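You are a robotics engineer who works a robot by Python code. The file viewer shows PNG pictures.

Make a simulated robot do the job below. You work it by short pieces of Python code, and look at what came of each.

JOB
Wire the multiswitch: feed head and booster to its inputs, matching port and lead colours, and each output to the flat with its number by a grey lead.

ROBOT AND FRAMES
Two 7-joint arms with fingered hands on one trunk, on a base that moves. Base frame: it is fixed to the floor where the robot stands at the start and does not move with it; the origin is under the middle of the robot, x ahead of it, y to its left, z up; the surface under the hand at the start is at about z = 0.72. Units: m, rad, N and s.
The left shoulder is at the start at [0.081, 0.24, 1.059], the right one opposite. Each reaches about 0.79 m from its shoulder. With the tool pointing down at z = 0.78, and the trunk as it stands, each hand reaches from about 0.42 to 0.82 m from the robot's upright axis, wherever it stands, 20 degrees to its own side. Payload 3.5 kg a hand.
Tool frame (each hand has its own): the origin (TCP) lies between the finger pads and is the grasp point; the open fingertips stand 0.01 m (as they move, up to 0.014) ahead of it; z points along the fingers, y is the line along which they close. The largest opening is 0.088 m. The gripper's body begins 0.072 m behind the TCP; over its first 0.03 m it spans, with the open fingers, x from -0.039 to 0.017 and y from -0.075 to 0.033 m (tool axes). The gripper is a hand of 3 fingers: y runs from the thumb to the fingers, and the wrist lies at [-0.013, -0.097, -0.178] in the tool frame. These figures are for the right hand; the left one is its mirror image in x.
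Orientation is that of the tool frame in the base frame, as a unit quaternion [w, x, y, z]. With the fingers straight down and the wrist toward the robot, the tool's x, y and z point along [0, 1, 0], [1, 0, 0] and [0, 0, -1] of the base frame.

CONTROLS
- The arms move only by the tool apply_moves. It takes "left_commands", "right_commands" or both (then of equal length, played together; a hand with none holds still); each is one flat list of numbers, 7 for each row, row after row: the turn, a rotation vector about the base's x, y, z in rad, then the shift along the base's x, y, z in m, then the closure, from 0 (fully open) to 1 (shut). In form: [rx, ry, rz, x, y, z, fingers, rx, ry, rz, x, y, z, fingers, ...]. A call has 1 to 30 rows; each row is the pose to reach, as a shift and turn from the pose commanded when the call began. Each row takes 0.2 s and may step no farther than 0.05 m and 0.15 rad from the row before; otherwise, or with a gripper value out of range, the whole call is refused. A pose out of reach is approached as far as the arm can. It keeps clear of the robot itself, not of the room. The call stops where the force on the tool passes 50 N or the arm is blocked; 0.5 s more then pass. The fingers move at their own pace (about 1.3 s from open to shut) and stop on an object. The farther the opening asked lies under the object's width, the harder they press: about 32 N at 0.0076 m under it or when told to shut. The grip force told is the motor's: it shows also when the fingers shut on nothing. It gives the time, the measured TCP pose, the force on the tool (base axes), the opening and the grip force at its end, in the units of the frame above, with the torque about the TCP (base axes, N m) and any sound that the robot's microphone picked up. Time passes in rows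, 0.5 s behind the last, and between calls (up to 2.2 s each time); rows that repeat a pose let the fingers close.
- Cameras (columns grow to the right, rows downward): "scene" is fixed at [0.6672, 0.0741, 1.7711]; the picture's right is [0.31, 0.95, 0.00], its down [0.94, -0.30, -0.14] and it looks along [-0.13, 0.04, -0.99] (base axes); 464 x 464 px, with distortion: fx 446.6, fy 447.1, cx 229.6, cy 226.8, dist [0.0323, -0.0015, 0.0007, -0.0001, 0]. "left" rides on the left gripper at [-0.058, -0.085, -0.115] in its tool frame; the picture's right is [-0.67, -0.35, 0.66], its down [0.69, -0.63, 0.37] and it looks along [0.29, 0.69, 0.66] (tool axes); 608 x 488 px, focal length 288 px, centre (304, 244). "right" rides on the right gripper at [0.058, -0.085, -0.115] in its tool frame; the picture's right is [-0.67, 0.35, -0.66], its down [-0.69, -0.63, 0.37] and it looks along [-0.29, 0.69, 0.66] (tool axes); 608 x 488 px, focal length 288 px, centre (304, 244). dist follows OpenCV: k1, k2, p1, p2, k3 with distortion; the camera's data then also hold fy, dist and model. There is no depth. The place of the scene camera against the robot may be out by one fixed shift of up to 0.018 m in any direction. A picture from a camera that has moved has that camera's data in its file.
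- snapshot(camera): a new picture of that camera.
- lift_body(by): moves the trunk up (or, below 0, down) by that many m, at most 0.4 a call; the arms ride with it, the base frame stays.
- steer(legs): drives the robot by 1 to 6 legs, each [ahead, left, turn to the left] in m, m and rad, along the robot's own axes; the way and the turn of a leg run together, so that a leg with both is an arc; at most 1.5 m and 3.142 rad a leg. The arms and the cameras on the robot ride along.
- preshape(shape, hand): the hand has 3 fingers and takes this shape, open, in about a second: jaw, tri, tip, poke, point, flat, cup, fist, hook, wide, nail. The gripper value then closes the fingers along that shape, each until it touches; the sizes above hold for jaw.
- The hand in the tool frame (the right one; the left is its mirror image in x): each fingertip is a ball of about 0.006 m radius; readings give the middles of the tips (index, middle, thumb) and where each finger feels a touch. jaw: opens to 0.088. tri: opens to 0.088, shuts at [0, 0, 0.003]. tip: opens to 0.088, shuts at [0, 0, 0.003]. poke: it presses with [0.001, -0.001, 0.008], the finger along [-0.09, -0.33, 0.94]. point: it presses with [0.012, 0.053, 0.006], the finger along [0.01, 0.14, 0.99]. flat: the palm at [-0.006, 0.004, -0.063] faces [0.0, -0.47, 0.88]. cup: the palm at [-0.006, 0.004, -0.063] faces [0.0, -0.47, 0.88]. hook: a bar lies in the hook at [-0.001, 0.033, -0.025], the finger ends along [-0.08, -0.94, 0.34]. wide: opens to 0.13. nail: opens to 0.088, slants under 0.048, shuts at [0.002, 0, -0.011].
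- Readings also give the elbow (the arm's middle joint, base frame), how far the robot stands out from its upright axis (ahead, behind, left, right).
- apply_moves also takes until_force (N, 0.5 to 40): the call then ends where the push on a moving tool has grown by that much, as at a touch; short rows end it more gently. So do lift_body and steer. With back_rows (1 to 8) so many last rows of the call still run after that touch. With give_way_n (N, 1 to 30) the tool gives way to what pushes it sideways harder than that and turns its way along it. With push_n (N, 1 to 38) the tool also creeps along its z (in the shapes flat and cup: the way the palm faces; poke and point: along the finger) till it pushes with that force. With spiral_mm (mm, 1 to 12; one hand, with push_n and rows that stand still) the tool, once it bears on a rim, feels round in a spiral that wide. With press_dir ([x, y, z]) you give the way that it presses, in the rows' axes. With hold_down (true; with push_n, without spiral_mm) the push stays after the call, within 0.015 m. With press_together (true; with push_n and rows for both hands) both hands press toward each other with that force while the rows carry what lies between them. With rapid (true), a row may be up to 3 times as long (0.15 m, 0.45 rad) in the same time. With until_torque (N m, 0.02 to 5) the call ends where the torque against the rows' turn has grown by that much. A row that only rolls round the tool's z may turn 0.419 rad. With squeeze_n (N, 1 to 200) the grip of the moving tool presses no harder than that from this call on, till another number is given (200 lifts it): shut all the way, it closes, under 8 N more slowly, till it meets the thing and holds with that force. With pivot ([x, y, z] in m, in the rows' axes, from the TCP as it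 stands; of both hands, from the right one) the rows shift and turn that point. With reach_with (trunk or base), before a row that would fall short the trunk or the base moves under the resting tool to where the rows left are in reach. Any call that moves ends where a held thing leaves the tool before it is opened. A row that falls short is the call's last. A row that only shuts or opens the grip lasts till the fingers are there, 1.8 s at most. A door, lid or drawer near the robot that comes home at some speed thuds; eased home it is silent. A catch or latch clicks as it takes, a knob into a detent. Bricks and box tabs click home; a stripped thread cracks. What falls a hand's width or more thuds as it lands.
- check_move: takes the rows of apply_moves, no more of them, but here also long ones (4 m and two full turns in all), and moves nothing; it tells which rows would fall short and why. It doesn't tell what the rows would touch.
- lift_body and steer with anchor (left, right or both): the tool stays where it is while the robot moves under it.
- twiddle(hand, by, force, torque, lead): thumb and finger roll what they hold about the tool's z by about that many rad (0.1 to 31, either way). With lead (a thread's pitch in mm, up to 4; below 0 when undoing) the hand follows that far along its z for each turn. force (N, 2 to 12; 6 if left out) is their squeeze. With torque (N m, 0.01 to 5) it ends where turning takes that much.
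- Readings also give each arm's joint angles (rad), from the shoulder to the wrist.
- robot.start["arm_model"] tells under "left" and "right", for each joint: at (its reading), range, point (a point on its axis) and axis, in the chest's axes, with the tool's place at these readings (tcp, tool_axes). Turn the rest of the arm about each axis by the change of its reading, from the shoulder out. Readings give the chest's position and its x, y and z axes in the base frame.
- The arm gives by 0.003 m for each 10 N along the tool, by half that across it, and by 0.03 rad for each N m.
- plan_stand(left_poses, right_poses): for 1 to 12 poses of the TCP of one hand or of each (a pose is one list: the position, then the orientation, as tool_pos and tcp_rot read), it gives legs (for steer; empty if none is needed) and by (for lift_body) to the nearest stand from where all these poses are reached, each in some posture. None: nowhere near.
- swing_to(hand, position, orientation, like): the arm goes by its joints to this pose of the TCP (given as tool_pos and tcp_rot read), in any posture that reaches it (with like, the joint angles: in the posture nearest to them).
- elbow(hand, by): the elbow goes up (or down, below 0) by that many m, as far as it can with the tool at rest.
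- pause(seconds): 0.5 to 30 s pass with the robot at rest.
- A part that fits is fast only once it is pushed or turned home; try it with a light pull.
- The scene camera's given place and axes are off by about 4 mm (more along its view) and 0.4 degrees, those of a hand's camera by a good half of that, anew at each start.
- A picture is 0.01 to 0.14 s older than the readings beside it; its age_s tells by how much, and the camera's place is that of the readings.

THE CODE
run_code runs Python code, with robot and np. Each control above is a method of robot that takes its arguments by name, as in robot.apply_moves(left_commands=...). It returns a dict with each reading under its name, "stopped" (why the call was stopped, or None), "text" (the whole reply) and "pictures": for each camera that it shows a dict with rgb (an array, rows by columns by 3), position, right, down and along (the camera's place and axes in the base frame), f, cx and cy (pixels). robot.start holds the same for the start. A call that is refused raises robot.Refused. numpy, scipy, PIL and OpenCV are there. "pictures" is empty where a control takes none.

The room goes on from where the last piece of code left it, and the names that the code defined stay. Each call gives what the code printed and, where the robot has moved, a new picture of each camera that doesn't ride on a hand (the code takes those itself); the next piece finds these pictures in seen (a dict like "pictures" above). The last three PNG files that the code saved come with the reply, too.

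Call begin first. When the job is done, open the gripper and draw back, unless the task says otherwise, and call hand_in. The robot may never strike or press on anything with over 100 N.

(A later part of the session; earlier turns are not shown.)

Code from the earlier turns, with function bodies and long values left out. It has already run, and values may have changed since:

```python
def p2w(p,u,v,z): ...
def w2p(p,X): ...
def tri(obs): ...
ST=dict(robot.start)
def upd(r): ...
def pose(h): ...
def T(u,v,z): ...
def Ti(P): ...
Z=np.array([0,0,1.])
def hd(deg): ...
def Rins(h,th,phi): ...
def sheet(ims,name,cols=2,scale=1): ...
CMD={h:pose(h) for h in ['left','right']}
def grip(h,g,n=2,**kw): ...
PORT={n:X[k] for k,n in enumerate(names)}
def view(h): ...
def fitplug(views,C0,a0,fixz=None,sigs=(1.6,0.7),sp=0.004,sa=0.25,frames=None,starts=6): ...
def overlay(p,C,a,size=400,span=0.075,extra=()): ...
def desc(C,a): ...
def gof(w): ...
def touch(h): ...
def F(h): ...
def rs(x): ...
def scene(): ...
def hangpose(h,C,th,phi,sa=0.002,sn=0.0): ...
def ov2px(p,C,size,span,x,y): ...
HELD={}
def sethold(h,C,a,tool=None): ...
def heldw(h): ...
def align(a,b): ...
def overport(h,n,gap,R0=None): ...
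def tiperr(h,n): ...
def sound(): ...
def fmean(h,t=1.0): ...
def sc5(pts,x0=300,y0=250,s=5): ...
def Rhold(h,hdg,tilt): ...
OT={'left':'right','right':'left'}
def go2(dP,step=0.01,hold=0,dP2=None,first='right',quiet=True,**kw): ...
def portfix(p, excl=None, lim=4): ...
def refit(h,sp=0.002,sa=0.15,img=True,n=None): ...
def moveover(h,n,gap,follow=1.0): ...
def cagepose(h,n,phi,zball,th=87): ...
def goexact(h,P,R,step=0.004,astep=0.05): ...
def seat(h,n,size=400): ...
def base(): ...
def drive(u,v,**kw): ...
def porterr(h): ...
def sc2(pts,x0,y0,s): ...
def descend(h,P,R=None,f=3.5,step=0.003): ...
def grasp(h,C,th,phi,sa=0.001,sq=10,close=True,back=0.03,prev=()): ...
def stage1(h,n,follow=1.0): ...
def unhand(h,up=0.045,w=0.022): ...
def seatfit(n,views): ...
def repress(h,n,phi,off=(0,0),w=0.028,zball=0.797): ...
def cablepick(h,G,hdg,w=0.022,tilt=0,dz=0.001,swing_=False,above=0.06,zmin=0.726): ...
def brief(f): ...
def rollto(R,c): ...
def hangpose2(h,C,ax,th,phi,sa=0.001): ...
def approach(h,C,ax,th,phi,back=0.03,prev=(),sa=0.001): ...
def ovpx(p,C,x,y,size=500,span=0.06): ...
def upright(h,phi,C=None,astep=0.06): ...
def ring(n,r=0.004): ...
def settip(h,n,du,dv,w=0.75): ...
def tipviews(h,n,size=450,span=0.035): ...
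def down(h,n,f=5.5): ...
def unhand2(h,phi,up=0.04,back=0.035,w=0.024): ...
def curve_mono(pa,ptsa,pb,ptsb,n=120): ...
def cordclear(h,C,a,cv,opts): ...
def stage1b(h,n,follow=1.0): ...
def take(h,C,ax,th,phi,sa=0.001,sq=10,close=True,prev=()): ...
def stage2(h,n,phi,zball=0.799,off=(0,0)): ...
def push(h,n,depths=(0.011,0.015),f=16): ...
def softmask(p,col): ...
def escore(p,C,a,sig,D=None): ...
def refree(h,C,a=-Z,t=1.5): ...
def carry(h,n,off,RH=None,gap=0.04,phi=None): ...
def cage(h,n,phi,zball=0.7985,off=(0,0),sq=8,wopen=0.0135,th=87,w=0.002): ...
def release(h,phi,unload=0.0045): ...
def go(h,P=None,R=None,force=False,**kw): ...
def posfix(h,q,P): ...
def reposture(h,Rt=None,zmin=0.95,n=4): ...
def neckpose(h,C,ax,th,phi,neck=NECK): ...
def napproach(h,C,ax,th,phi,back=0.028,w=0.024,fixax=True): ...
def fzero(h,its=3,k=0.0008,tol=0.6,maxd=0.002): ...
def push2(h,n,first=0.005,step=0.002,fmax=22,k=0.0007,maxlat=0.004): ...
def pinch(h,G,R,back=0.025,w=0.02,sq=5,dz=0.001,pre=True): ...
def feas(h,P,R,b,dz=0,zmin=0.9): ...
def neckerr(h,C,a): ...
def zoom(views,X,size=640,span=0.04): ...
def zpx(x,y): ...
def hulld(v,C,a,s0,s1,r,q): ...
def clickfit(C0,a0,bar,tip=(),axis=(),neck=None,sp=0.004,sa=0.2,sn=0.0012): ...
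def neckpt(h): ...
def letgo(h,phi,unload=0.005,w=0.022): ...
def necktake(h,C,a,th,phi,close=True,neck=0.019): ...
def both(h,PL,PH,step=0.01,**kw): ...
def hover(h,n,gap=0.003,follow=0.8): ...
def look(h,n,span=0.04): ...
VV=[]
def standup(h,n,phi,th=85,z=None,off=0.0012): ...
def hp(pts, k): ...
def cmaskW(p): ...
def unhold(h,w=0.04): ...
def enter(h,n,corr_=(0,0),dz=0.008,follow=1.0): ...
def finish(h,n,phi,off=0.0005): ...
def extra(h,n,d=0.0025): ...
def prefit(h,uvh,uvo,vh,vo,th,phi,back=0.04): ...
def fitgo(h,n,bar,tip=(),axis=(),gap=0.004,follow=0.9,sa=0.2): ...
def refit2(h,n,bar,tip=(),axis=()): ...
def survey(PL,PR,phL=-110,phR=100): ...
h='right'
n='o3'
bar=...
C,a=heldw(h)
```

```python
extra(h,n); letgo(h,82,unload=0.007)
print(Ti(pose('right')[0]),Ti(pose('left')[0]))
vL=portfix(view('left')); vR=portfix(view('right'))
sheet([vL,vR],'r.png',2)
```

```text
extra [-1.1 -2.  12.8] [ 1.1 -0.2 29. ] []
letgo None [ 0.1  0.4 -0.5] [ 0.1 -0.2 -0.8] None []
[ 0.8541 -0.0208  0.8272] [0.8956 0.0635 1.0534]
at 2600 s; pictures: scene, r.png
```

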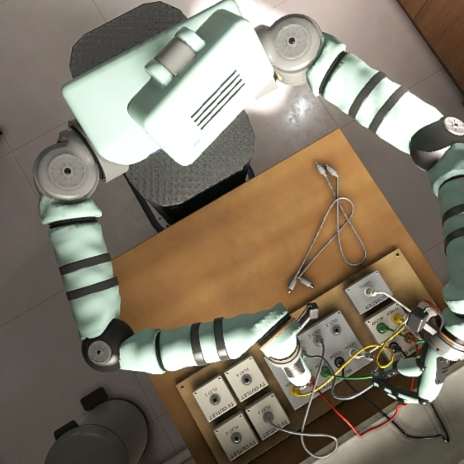

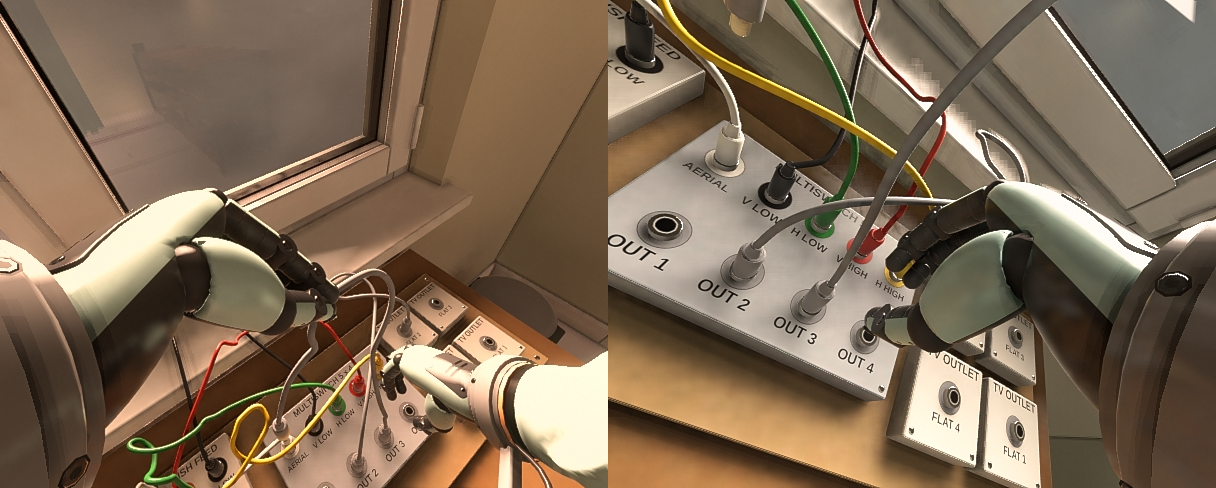

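```python
go('right',T(0.84,-0.06,0.86),Rins('right',76,82),step=0.012,quiet=True)
go('right',T(0.77,-0.17,0.89),Rins('right',68,80),step=0.02,quiet=True)
r=go('left',T(0.83,0.065,1.04),Rins('left',52,-100),step=0.01,quiet=True,until_force=2.5); print(r['stopped'],F('left'))
r=go('left',T(0.79,0.04,1.025),Rins('left',54,-90),step=0.01,quiet=True,until_force=2.5); print(r['stopped'],F('left'))
vL=portfix(view('left')); vR=portfix(view('right'))
sheet([vL,vR],'r.png',2)
```

```text
None [-0.8  0.3  0.3]
None [-0.  -0.2 -1. ]
at 2612 s; pictures: scene, r.png
```

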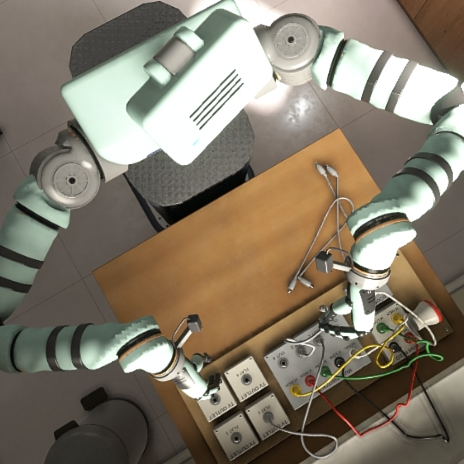

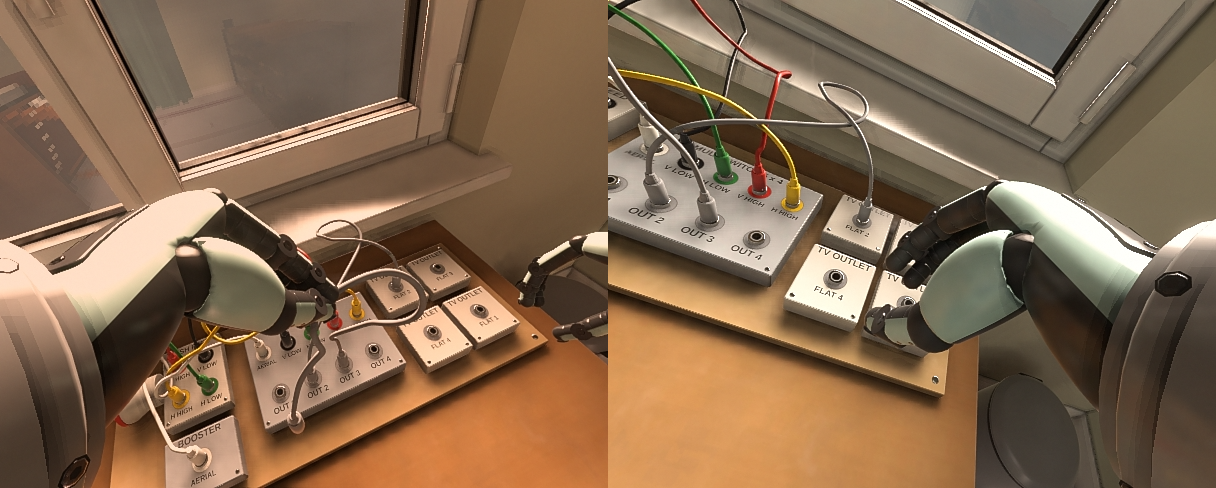

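```python
r=go('left',T(0.785,-0.03,1.03),Rins('left',58,-76),step=0.01,quiet=True,until_force=2.5); print(r['stopped'],F('left'))
r=go('left',T(0.80,-0.09,1.03),Rins('left',60,-62),step=0.01,quiet=True,until_force=2.5); print(r['stopped'],F('left'))
upd(robot.pause(seconds=2))
vL=portfix(view('left')); vR=portfix(view('right'))
sheet([vL,vR],'r.png',2)
```

```text
None [-0.8  0.6  0. ]
None [-0.  -0.2  0.2]
at 2627 s; pictures: scene, r.png
```

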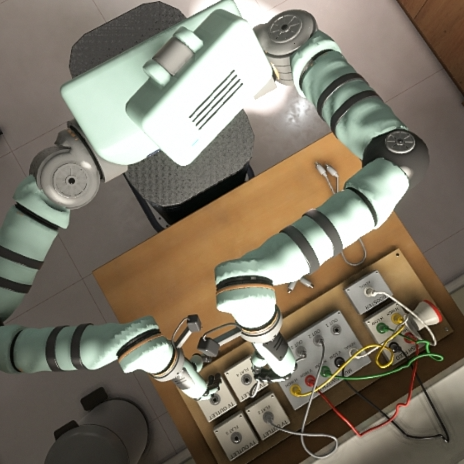

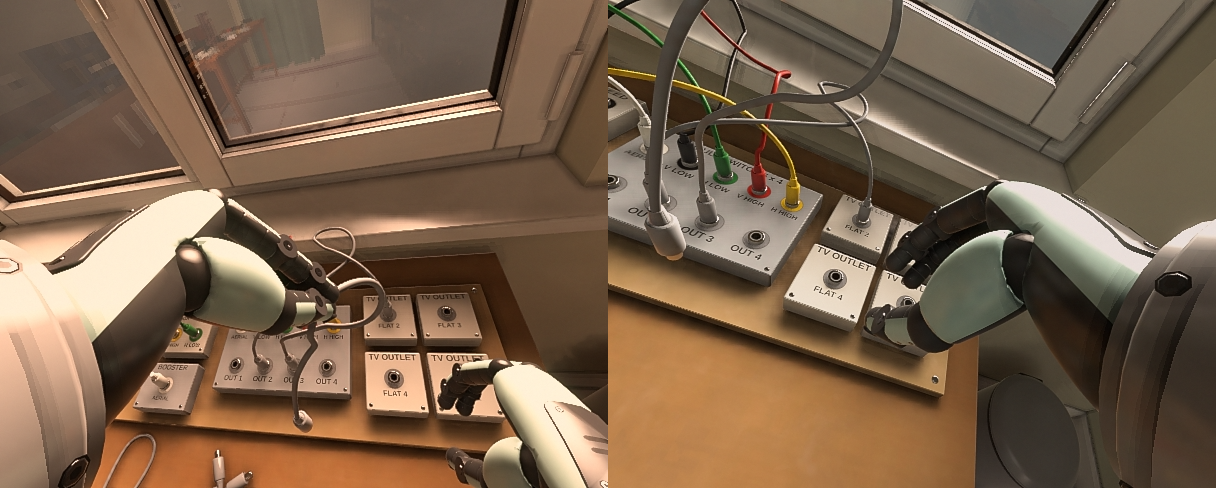

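```python
X,r=tri([(vR,58,236),(vL,303,420)]); print(Ti(X),r)
C,a,sc=fitplug([vR,vL],X,-Z,starts=8,sp=0.004,sa=0.5); print(desc(C,a),sc)
sheet([overlay(v,C,a,500,0.07) for v in (vR,vL)],'r.png',2)
```

```text
[ 0.7737 -0.0422  0.855 ] [[1.4, -0.2], [-0.5, 0.5]]
C [ 0.7732 -0.0424  0.8568] head 63.5 pitch -87.3 6.491069426455613
at 2627 s; pictures: r.png
```

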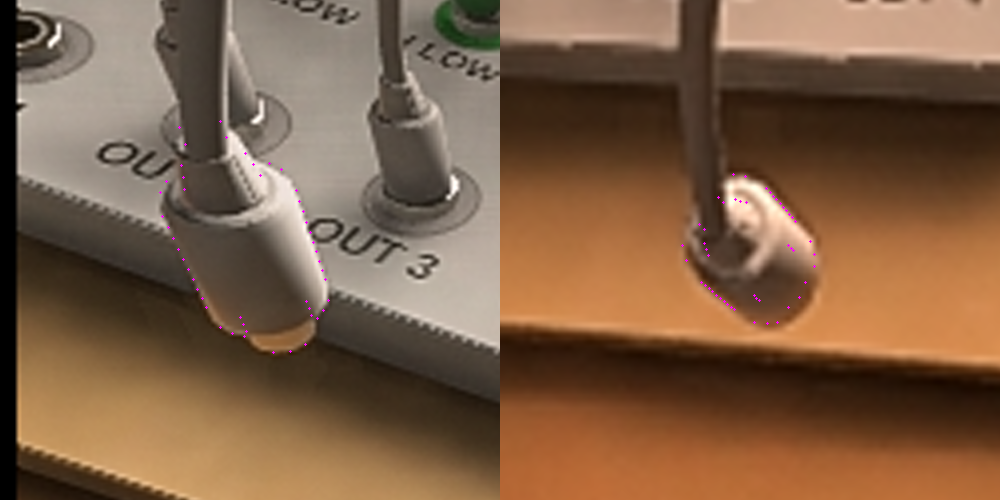

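```python
C,a=prefit('right',(58,236),(303,420),vR,vL,73,82)
```

```text
[ 0.7737 -0.0422  0.855 ] [[1.4, -0.2], [-0.5, 0.5]]
2 5
C [ 0.7738 -0.0417  0.8554] head 21.1 pitch -87.8 6.8
at 2637 s; pictures: scene, r.png
```

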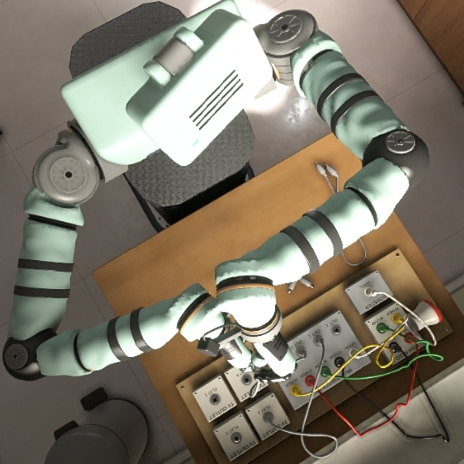

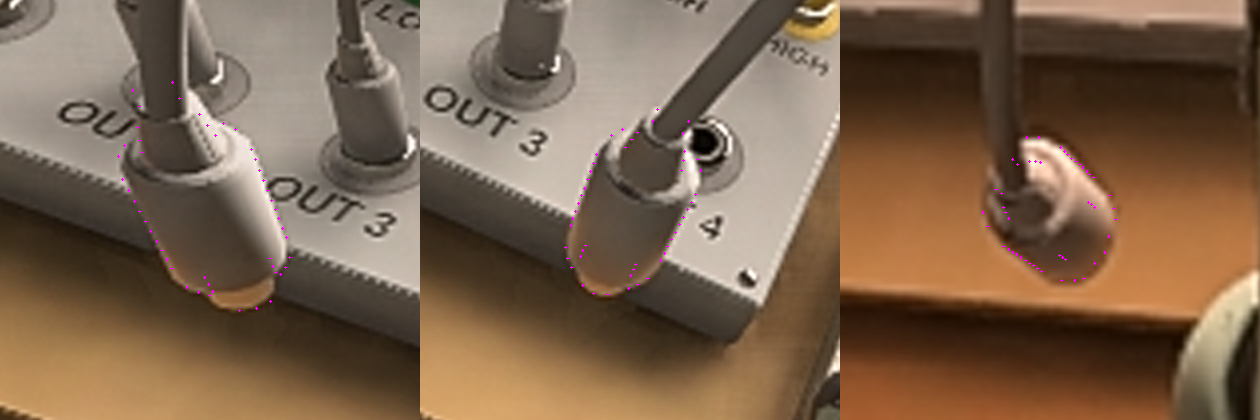

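```python
C2=necktake('right',C,-Z,73,82)
b=base(); print(b)
for phi in (82,70):
    for th in (73,85):
        print(phi,th,feas('right',PORT['f3']+0.04*Z,Rins('right',th,phi),b))
for P in [(0.93,-0.13,0.935),(0.90,-0.13,0.93),(1.0,-0.15,0.88)]:
    print(P,feas('left',T(*P),Rins('left',55,-55),b))
```

```text
moved [-1.1  1.3  0.4] neck err (tool) [ 2.3 -1.2 -0.4] 4.0
0.0032 0.0 None [[0.0069, 0.0063, 0.0032], [-0.0061, 0.0063, 0.002], [0.0001, -0.0042, 0.0015]]
[0.2121 0.0208 0.219 ]
82 73 m 0.94 q [ 1.4   1.   -0.88  1.35  1.4  -1.18  1.23] el [ 0.58 -0.39  0.95]
82 85 m 1.19 q [ 1.31  0.78 -0.56  1.32  1.19 -1.59  1.21] el [ 0.59 -0.35  0.9 ]
70 73 m 1.11 q [ 1.27  0.86 -0.61  1.4   1.19 -1.47  1.5 ] el [ 0.58 -0.37  0.91]
70 85 m 1.18 q [ 1.44  0.87 -0.85  1.34  1.24 -1.58  1.56] el [ 0.6  -0.36  0.94]
(0.93, -0.13, 0.935) m 0.55 q [ 2.01  0.15 -1.11  0.81  1.19 -1.52  2.4 ] el [0.63 0.14 1.03]
(0.9, -0.13, 0.93) m 0.52 q [ 1.83  0.12 -0.81  1.03  0.98 -1.8   2.46] el [0.63 0.15 0.98]
(1.0, -0.15, 0.88) None
at 2652 s; pictures: scene, r.png
```

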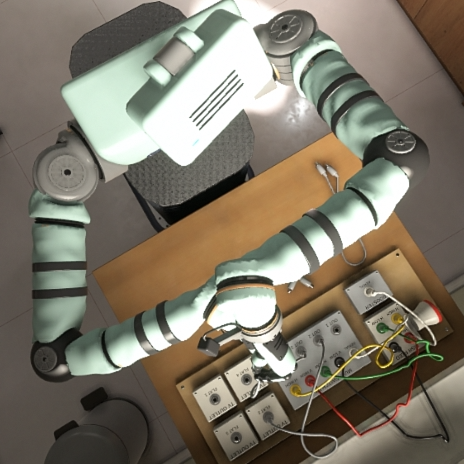

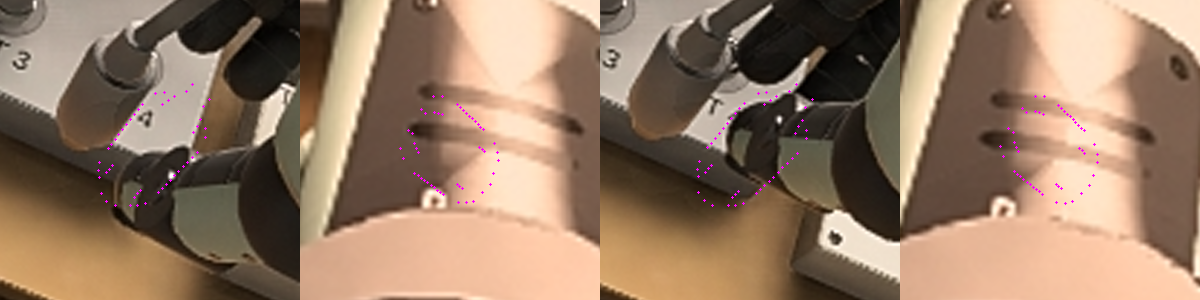

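```python
v0=[view('right'),view('left')]
grip('right',gof(0.024),n=3)
go('right',CMD['right'][0]-0.04*hd(82),step=0.008,quiet=True)
upd(robot.pause(seconds=2))
vL=portfix(view('left')); vR=portfix(view('right'))
sheet(v0+[vR,vL],'r.png',2)
```

```text
at 2663 s; pictures: scene, r.png
```

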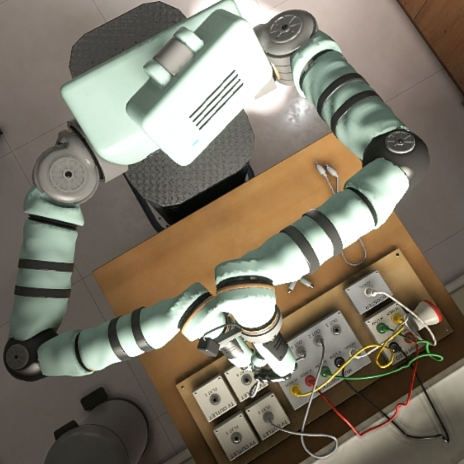

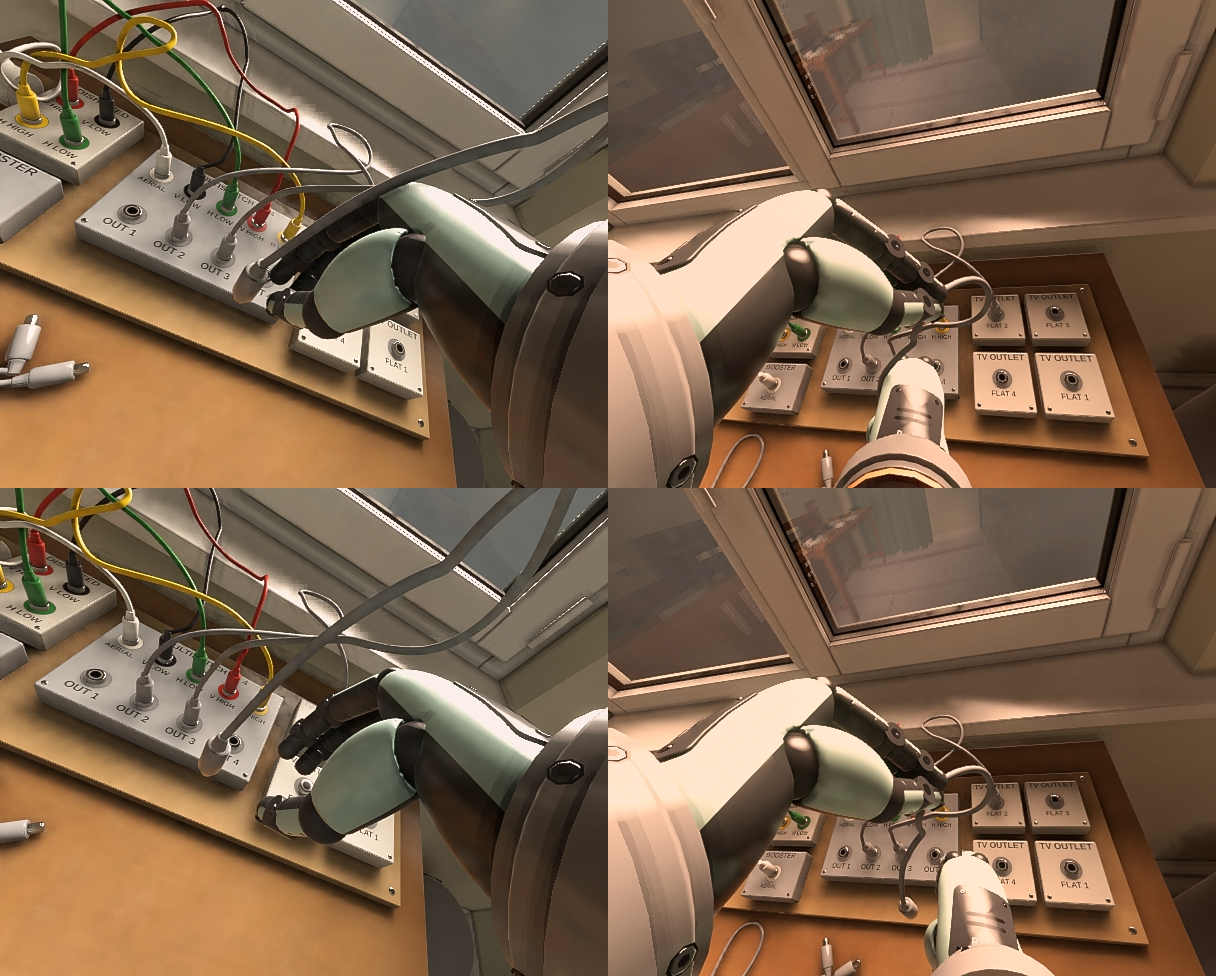

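```python
C,a=prefit('right',(212,754-488),(907-608,906-488),vR,vL,58,82)
```

```text
[ 0.7757 -0.038   0.8541] [[0.2, 0.4], [-0.2, -0.2]]
2 4
C [ 0.7741 -0.0417  0.8541] head 46.5 pitch -87.0 6.2
at 2672 s; pictures: scene, r.png
```

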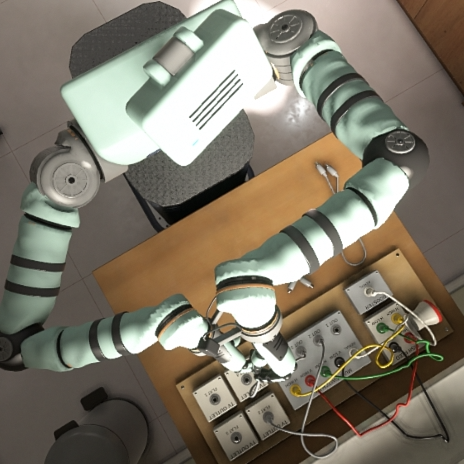

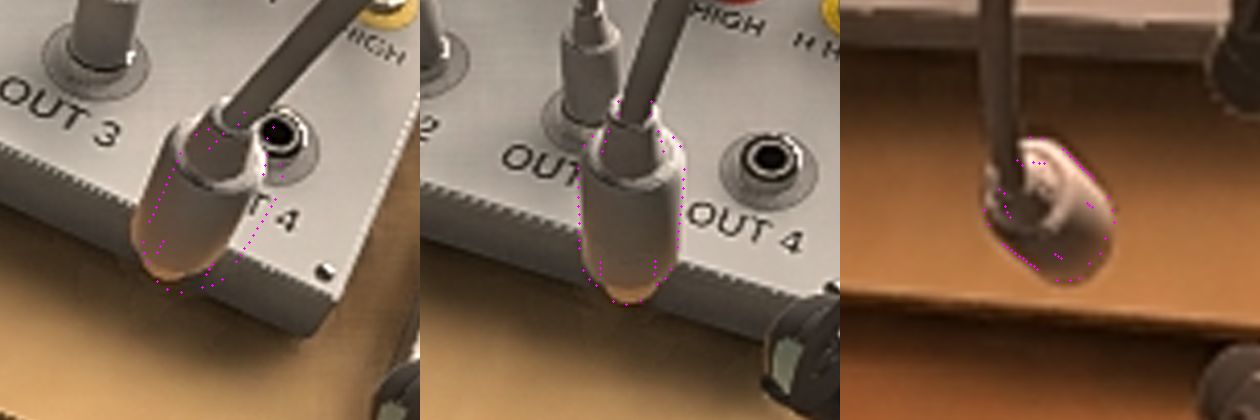

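```python
C2=necktake('right',C,-Z,58,82,close=False)
v0=[view('right'),view('left')]
sheet([overlay(v,C,-Z,500,0.07) for v in v0],'z.png',2)
```

```text
moved [ 0.6 -0.3  0.6] neck err (tool) [ 1.2 -0.6 -1.4] 4.5
at 2682 s; pictures: scene, r.png, z.png
```

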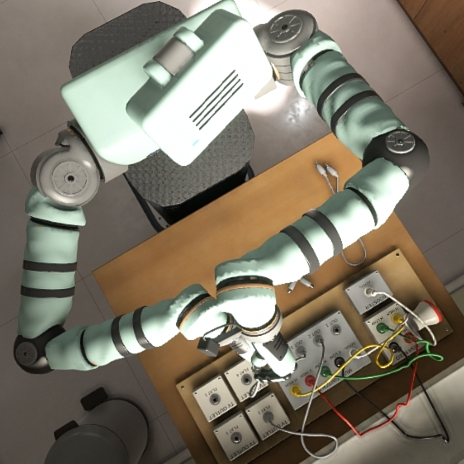

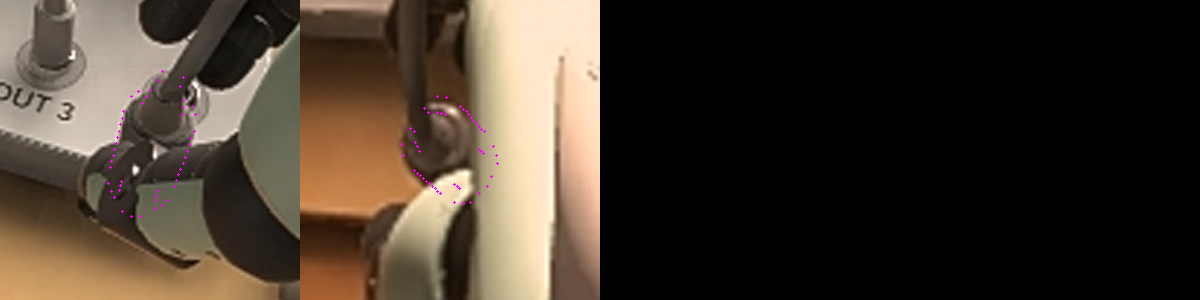

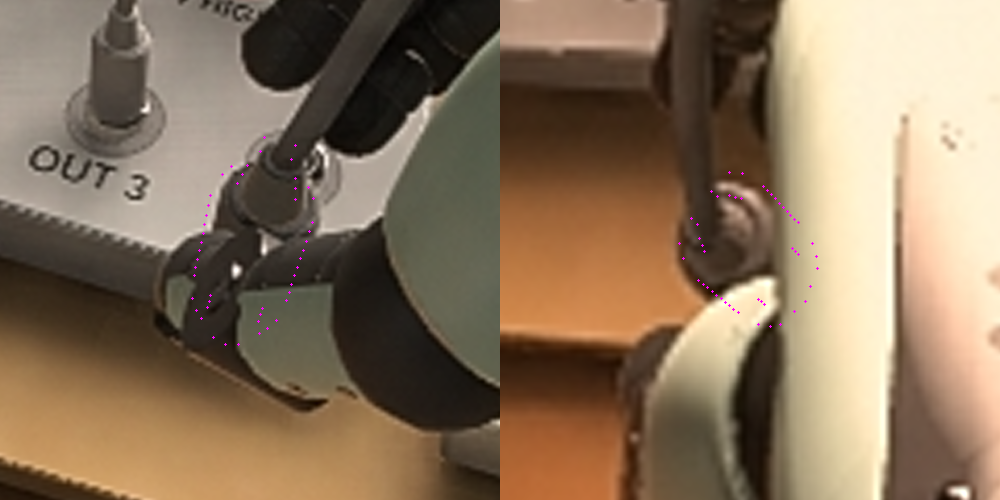

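```python
h='right'; R=CMD[h][1]
go(h,CMD[h][0]+R@np.array([0.0008,-0.0008,-0.0010]),step=0.002,hold=2,quiet=True,k=0)
grip(h,gof(0.010),n=2); grip(h,gof(0.002),n=4,squeeze_n=7); print(ST[h+'_gripper_width'],ST[h+'_finger_force'],touch(h),ST[h+'_fingertips'])
sethold(h,neckpt(h)-0.019*Z,-Z)
sheet([overlay(view(k),*heldw(h),500,0.06) for k in (h,OT[h])],'r.png',2)
```

```text
0.005 6.8 [[0.0029, 0.0047, 0.0021], [-0.0039, 0.0056, 0.0056], [0.0, 0.0003, 0.0031]] [[0.0067, 0.0072, 0.0017], [-0.0067, 0.008, 0.0032], [0.0014, -0.0053, 0.0012]]
at 2689 s; pictures: scene, r.png
```

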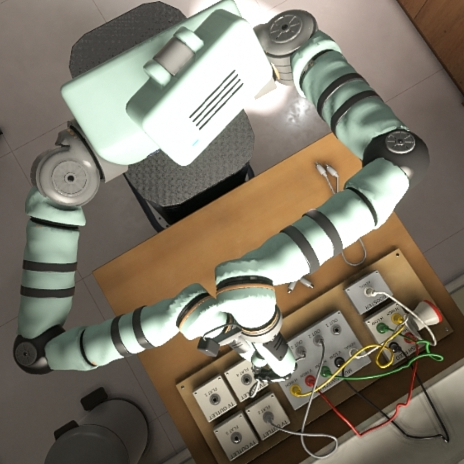

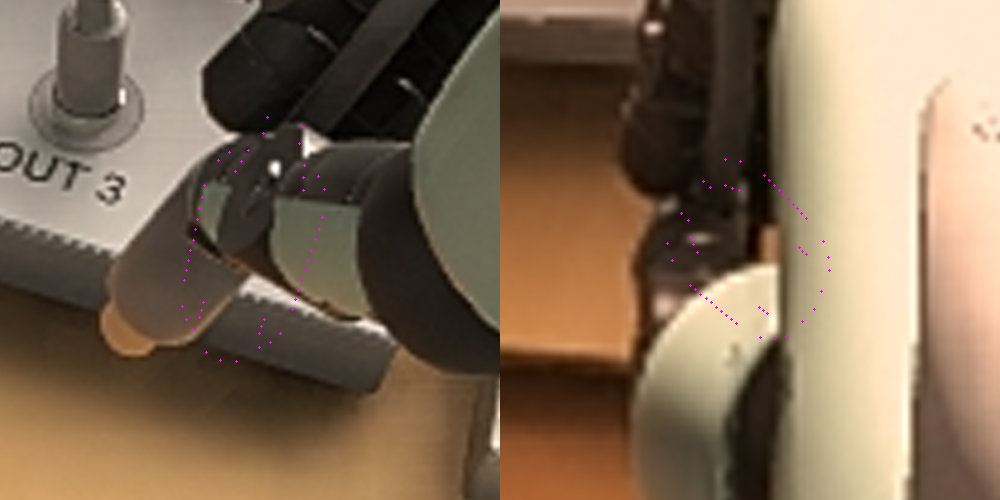

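```python
n='f3'
r=both(h,T(0.80,-0.14,0.875),T(0.805,-0.085,1.015),until_force=3); print(r['stopped'],F('left'),F('right'))
N=neckpt(h); R=Rins(h,76,82); c=pose(h)[1].T@(N-pose(h)[0])
go(h,N-R@c,R,step=0.005,astep=0.06,quiet=True)
r=both(h,T(0.88,-0.20,0.86),T(0.875,-0.135,0.992),until_force=3); print(r['stopped'],F('left'),F('right'))
vR=portfix(view('right')); vL=portfix(view('left'))
sheet([vR,vL],'r.png',2)
```

```text
None [-0.3  0.9  0.6] [ 0.2 -0.4 -0.5]
None [ 0.9  0.4 -0.5] [-0.2  1.4 -0.2]
at 2700 s; pictures: scene, r.png
```

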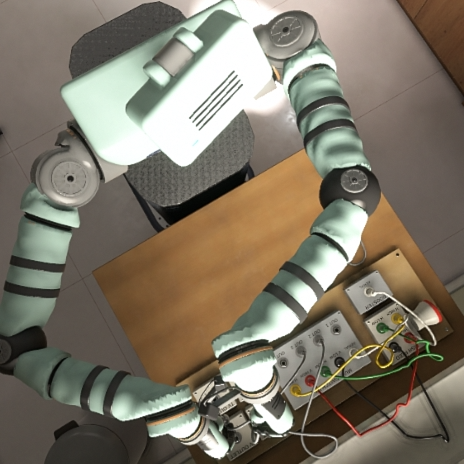

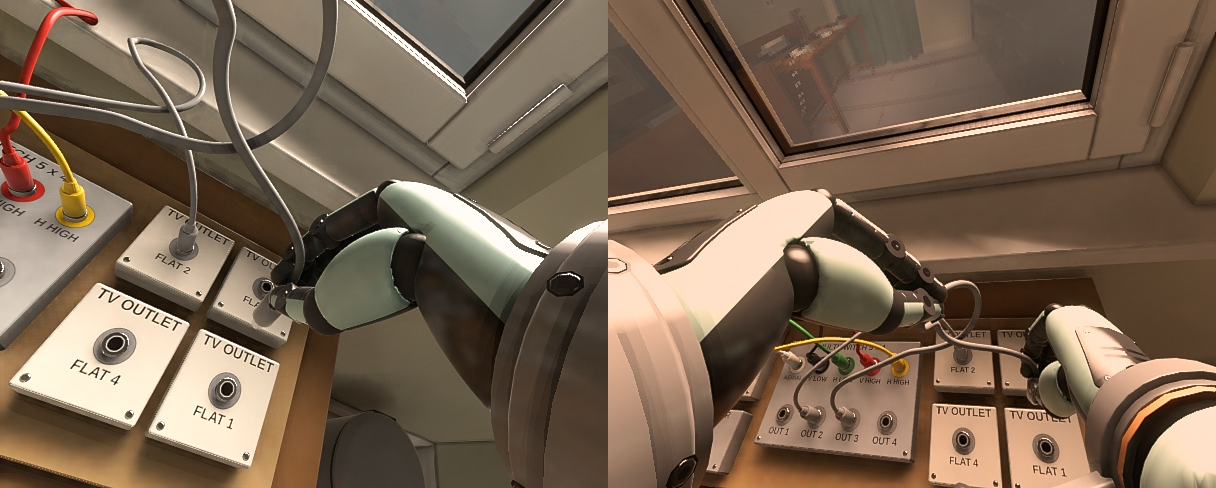

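```python
r=both(h,PORT[n]+0.058*Z,T(0.925,-0.140,0.952),until_force=3); print(r['stopped'],F('left'),F('right'))
upd(robot.pause(seconds=1))
VV[:]=[portfix(view(h)),portfix(view(OT[h]))]
zoom(VV,neckpt(h)-0.022*Z,span=0.05); print(np.round(Ti(neckpt(h)-PORT[n])*1000,1),[v.get('nfix') for v in VV])
```

```text
None [-0.2 -0.9 -1.1] [0.1 0.3 0.2]
[ 0.6 -1.  56.8] [None, None]
at 2705 s; pictures: scene, z.png
```

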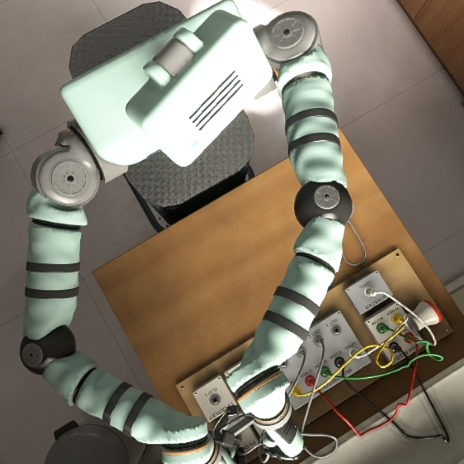

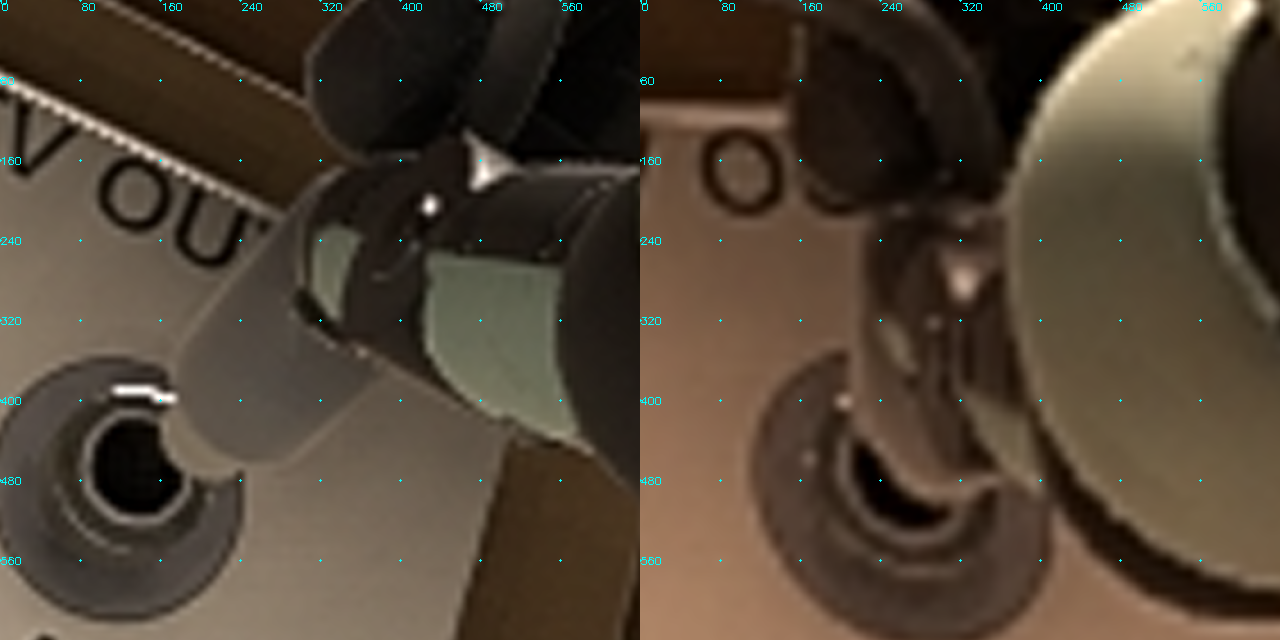

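```python
for k,(x,y) in enumerate([(138,467),(925,467)]):
    j,p=zpx(x,y); print(j,np.round(p,1),np.round(w2p(VV[k],PORT[n]),1), np.round(Ti(p2w(VV[k],*p,PORT[n][2])-PORT[n])*1000,1))
sheet(VV,'r.png',2)
```

```text
0 [247.6 326.2] [249.7 325.6] [-1.   1.2  0. ]
1 [429.2 389.8] [428.4 389.3] [-0.5 -0.6  0. ]
at 2705 s; pictures: r.png
```

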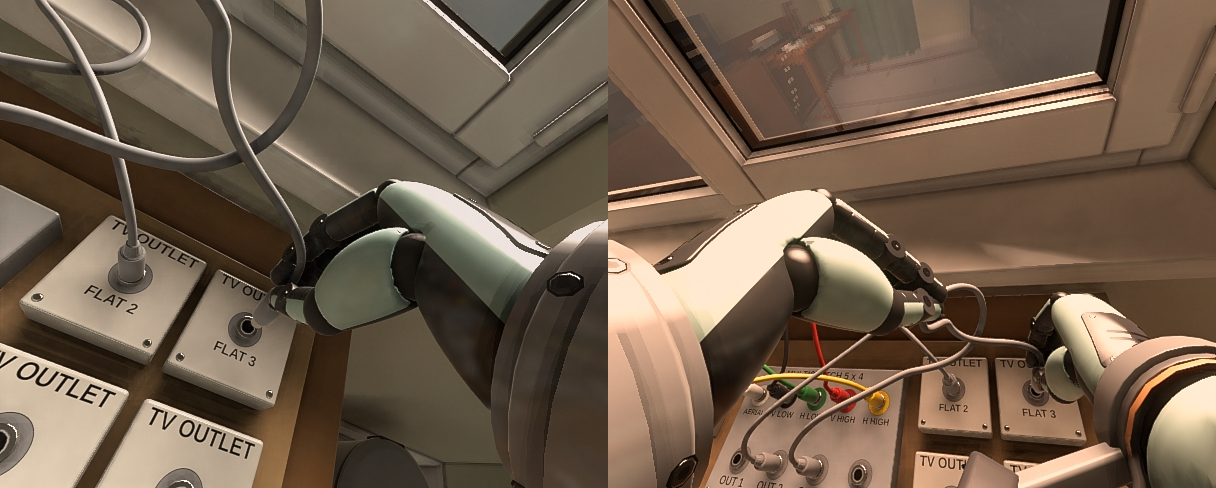

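```python
OFF={'left':np.zeros(3),'right':np.zeros(3)}
if '_portfix' not in globals(): _portfix=portfix
def portfix(p,**kw):
    q=_portfix(p,**kw)
    if q.get('nfix') is None:
        q=dict(q); q['position']=np.array(q['position'])+OFF[p['hand']]
    return q
for k,(x,y) in enumerate([(138,467),(925,467)]):
    j,p=zpx(x,y); d=PORT[n]-p2w(VV[k],*p,PORT[n][2]); OFF[VV[k]['hand']]=d; VV[k]['position']=np.array(VV[k]['position'])+d
    print(np.round(w2p(VV[k],PORT[n])-p,2))
bar=[(305,190),(260,245),(215,300),(180,345),(175,385),(190,425),(225,458),(265,465),(310,440),(375,378),(857,300),(857,370),(862,420),(885,462),(930,490),(975,488)]
tip=[(160,425),(170,455),(200,478),(235,475)]
fitgo(h,n,bar,tip=tip)
```

```text
[-0.01 -0.01]
[-0.02  0.04]
C [ 0.9372 -0.2085  0.799 ] head 174.5 pitch -81.7 rms 1.15 tip sd [0.7 0.2 1.5]
inhand c [-3.1 -0.1 20.4] th 75.7 yaw -8.4 [ 1.4  0.7 -1.1]
(array([-0.9,  1.1,  6.1]), 8.3) [-0.6  0.6  0.3] [ 0.1  0.4 -0.2] [[0.0029, 0.0035, 0.0018], [-0.0039, 0.0054, 0.0046], [-0.0003, -0.0001, 0.0034]]
at 2708 s; pictures: scene, z.png, r.png
```

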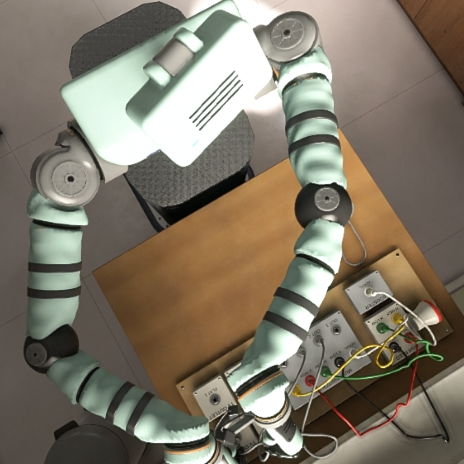

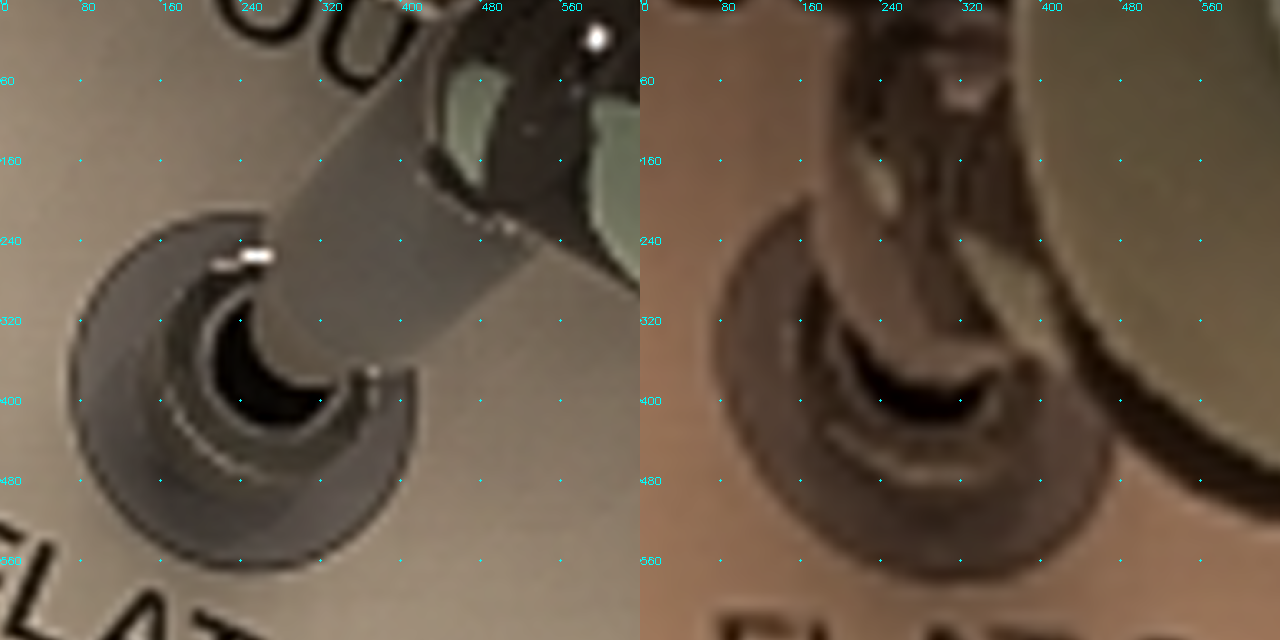

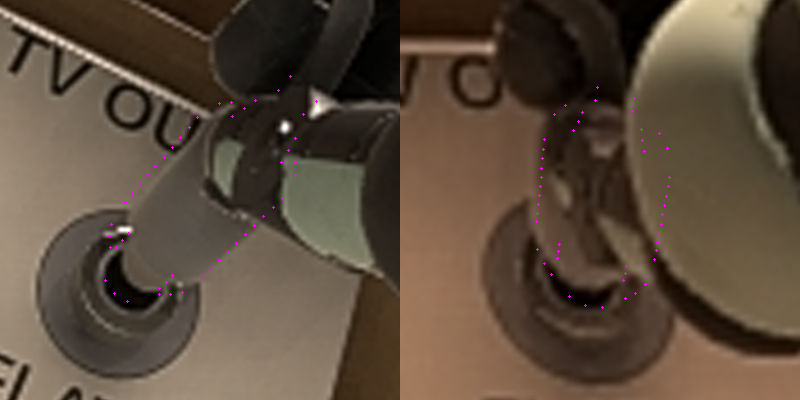

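```python
enter(h,n,(0,0),0.004)
```

```text
(array([0.6, 0.8, 1.7]), 8.3) [] [ 4.8 -0.4 41.4] [-1.3  0.6  0.7] [[0.0029, 0.0042, 0.0027], [-0.0038, 0.0056, 0.0053], [-0.0006, 0.0, 0.0026]]
at 2710 s; pictures: scene, z.png
```

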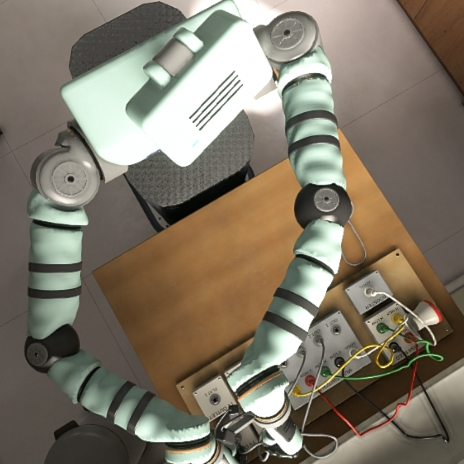

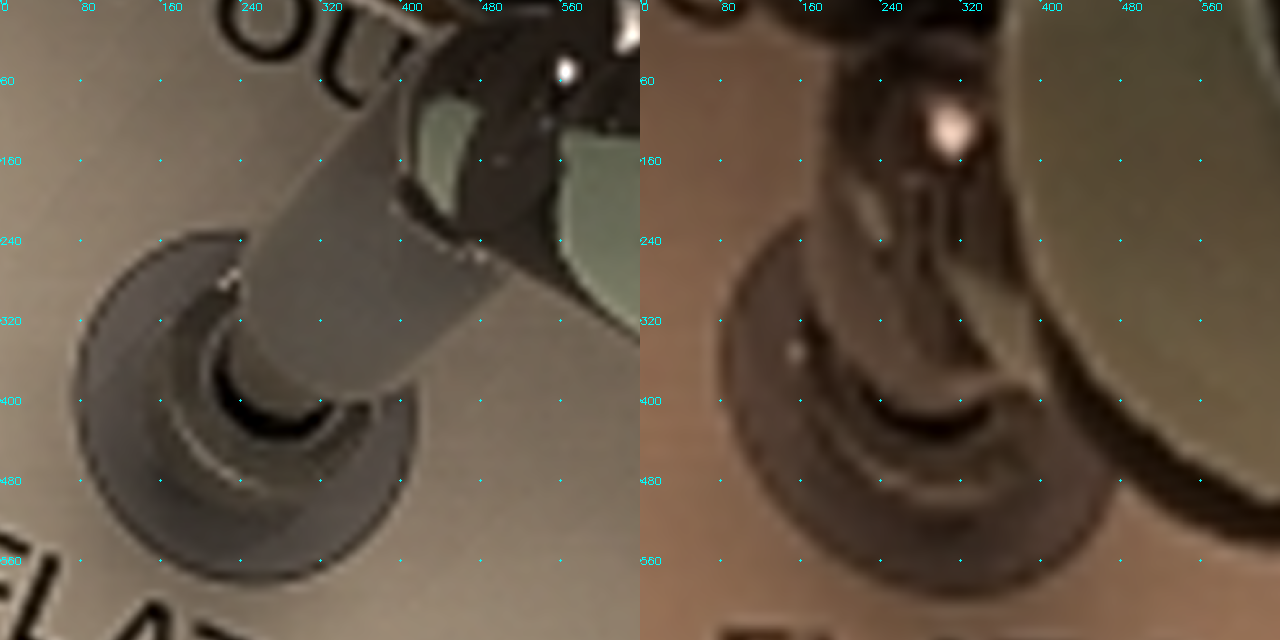

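```python
enter(h,n,(-0.5,0),0.005)
```

```text
right T [ 0.9403 -0.2102  0.8018] F [-0.4 -0.6  0. ] w 0.005 gf 6.5 q [ 1.39  0.97 -0.82  1.35  1.37 -1.27  1.23] el [ 0.58 -0.39  0.95] stop stopped in row 5 (right hand): the force on the tool changed by as much as was asked; the commanded pose now lies on the row's line, as far along as the tool got
(array([-0.3,  0.5, -0.6]), 8.3) [] [ 4.  -0.7 39.1] [-0.1 -0.6  0.9] [[0.0038, 0.0044, 0.0018], [-0.0038, 0.0065, 0.0057], [0.0002, -0.0006, 0.0031]]
at 2713 s; pictures: scene, z.png
```

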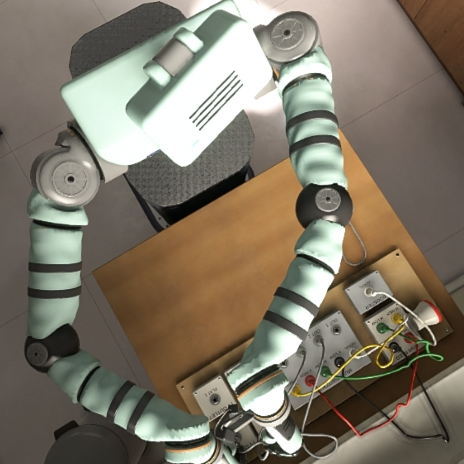

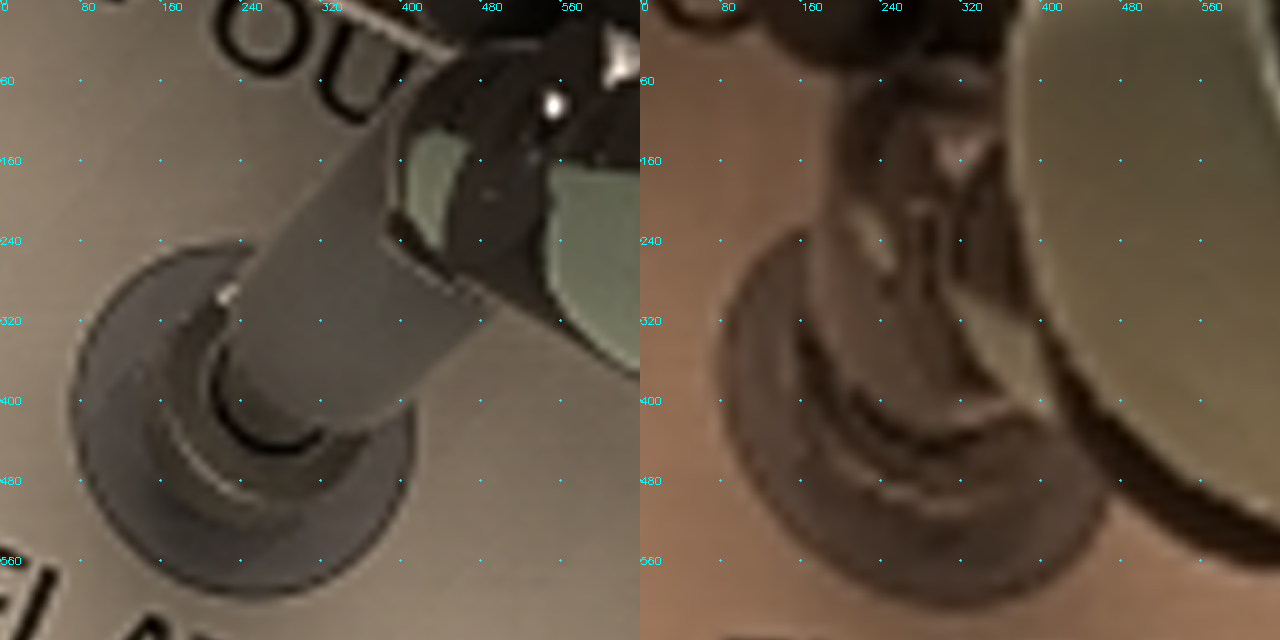

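```python
go2(T(-0.0022,0.0004,-0.0028),step=0.001,first=h,hold=2,dP2=-0.002*Z)
print(np.round(Ti(neckpt(h)-PORT[n])*1000,1),np.round(Ti(fmean(h,0.6)),1),touch(h),sound())
look(h,n)
```

```text
[ 1.1 -0.6 37.4] [2.  0.2 4.5] [[0.0026, 0.0041, 0.0028], [-0.005, 0.0058, 0.008], [-0.0006, -0.0007, 0.0029]] []
at 2715 s; pictures: scene, z.png
```

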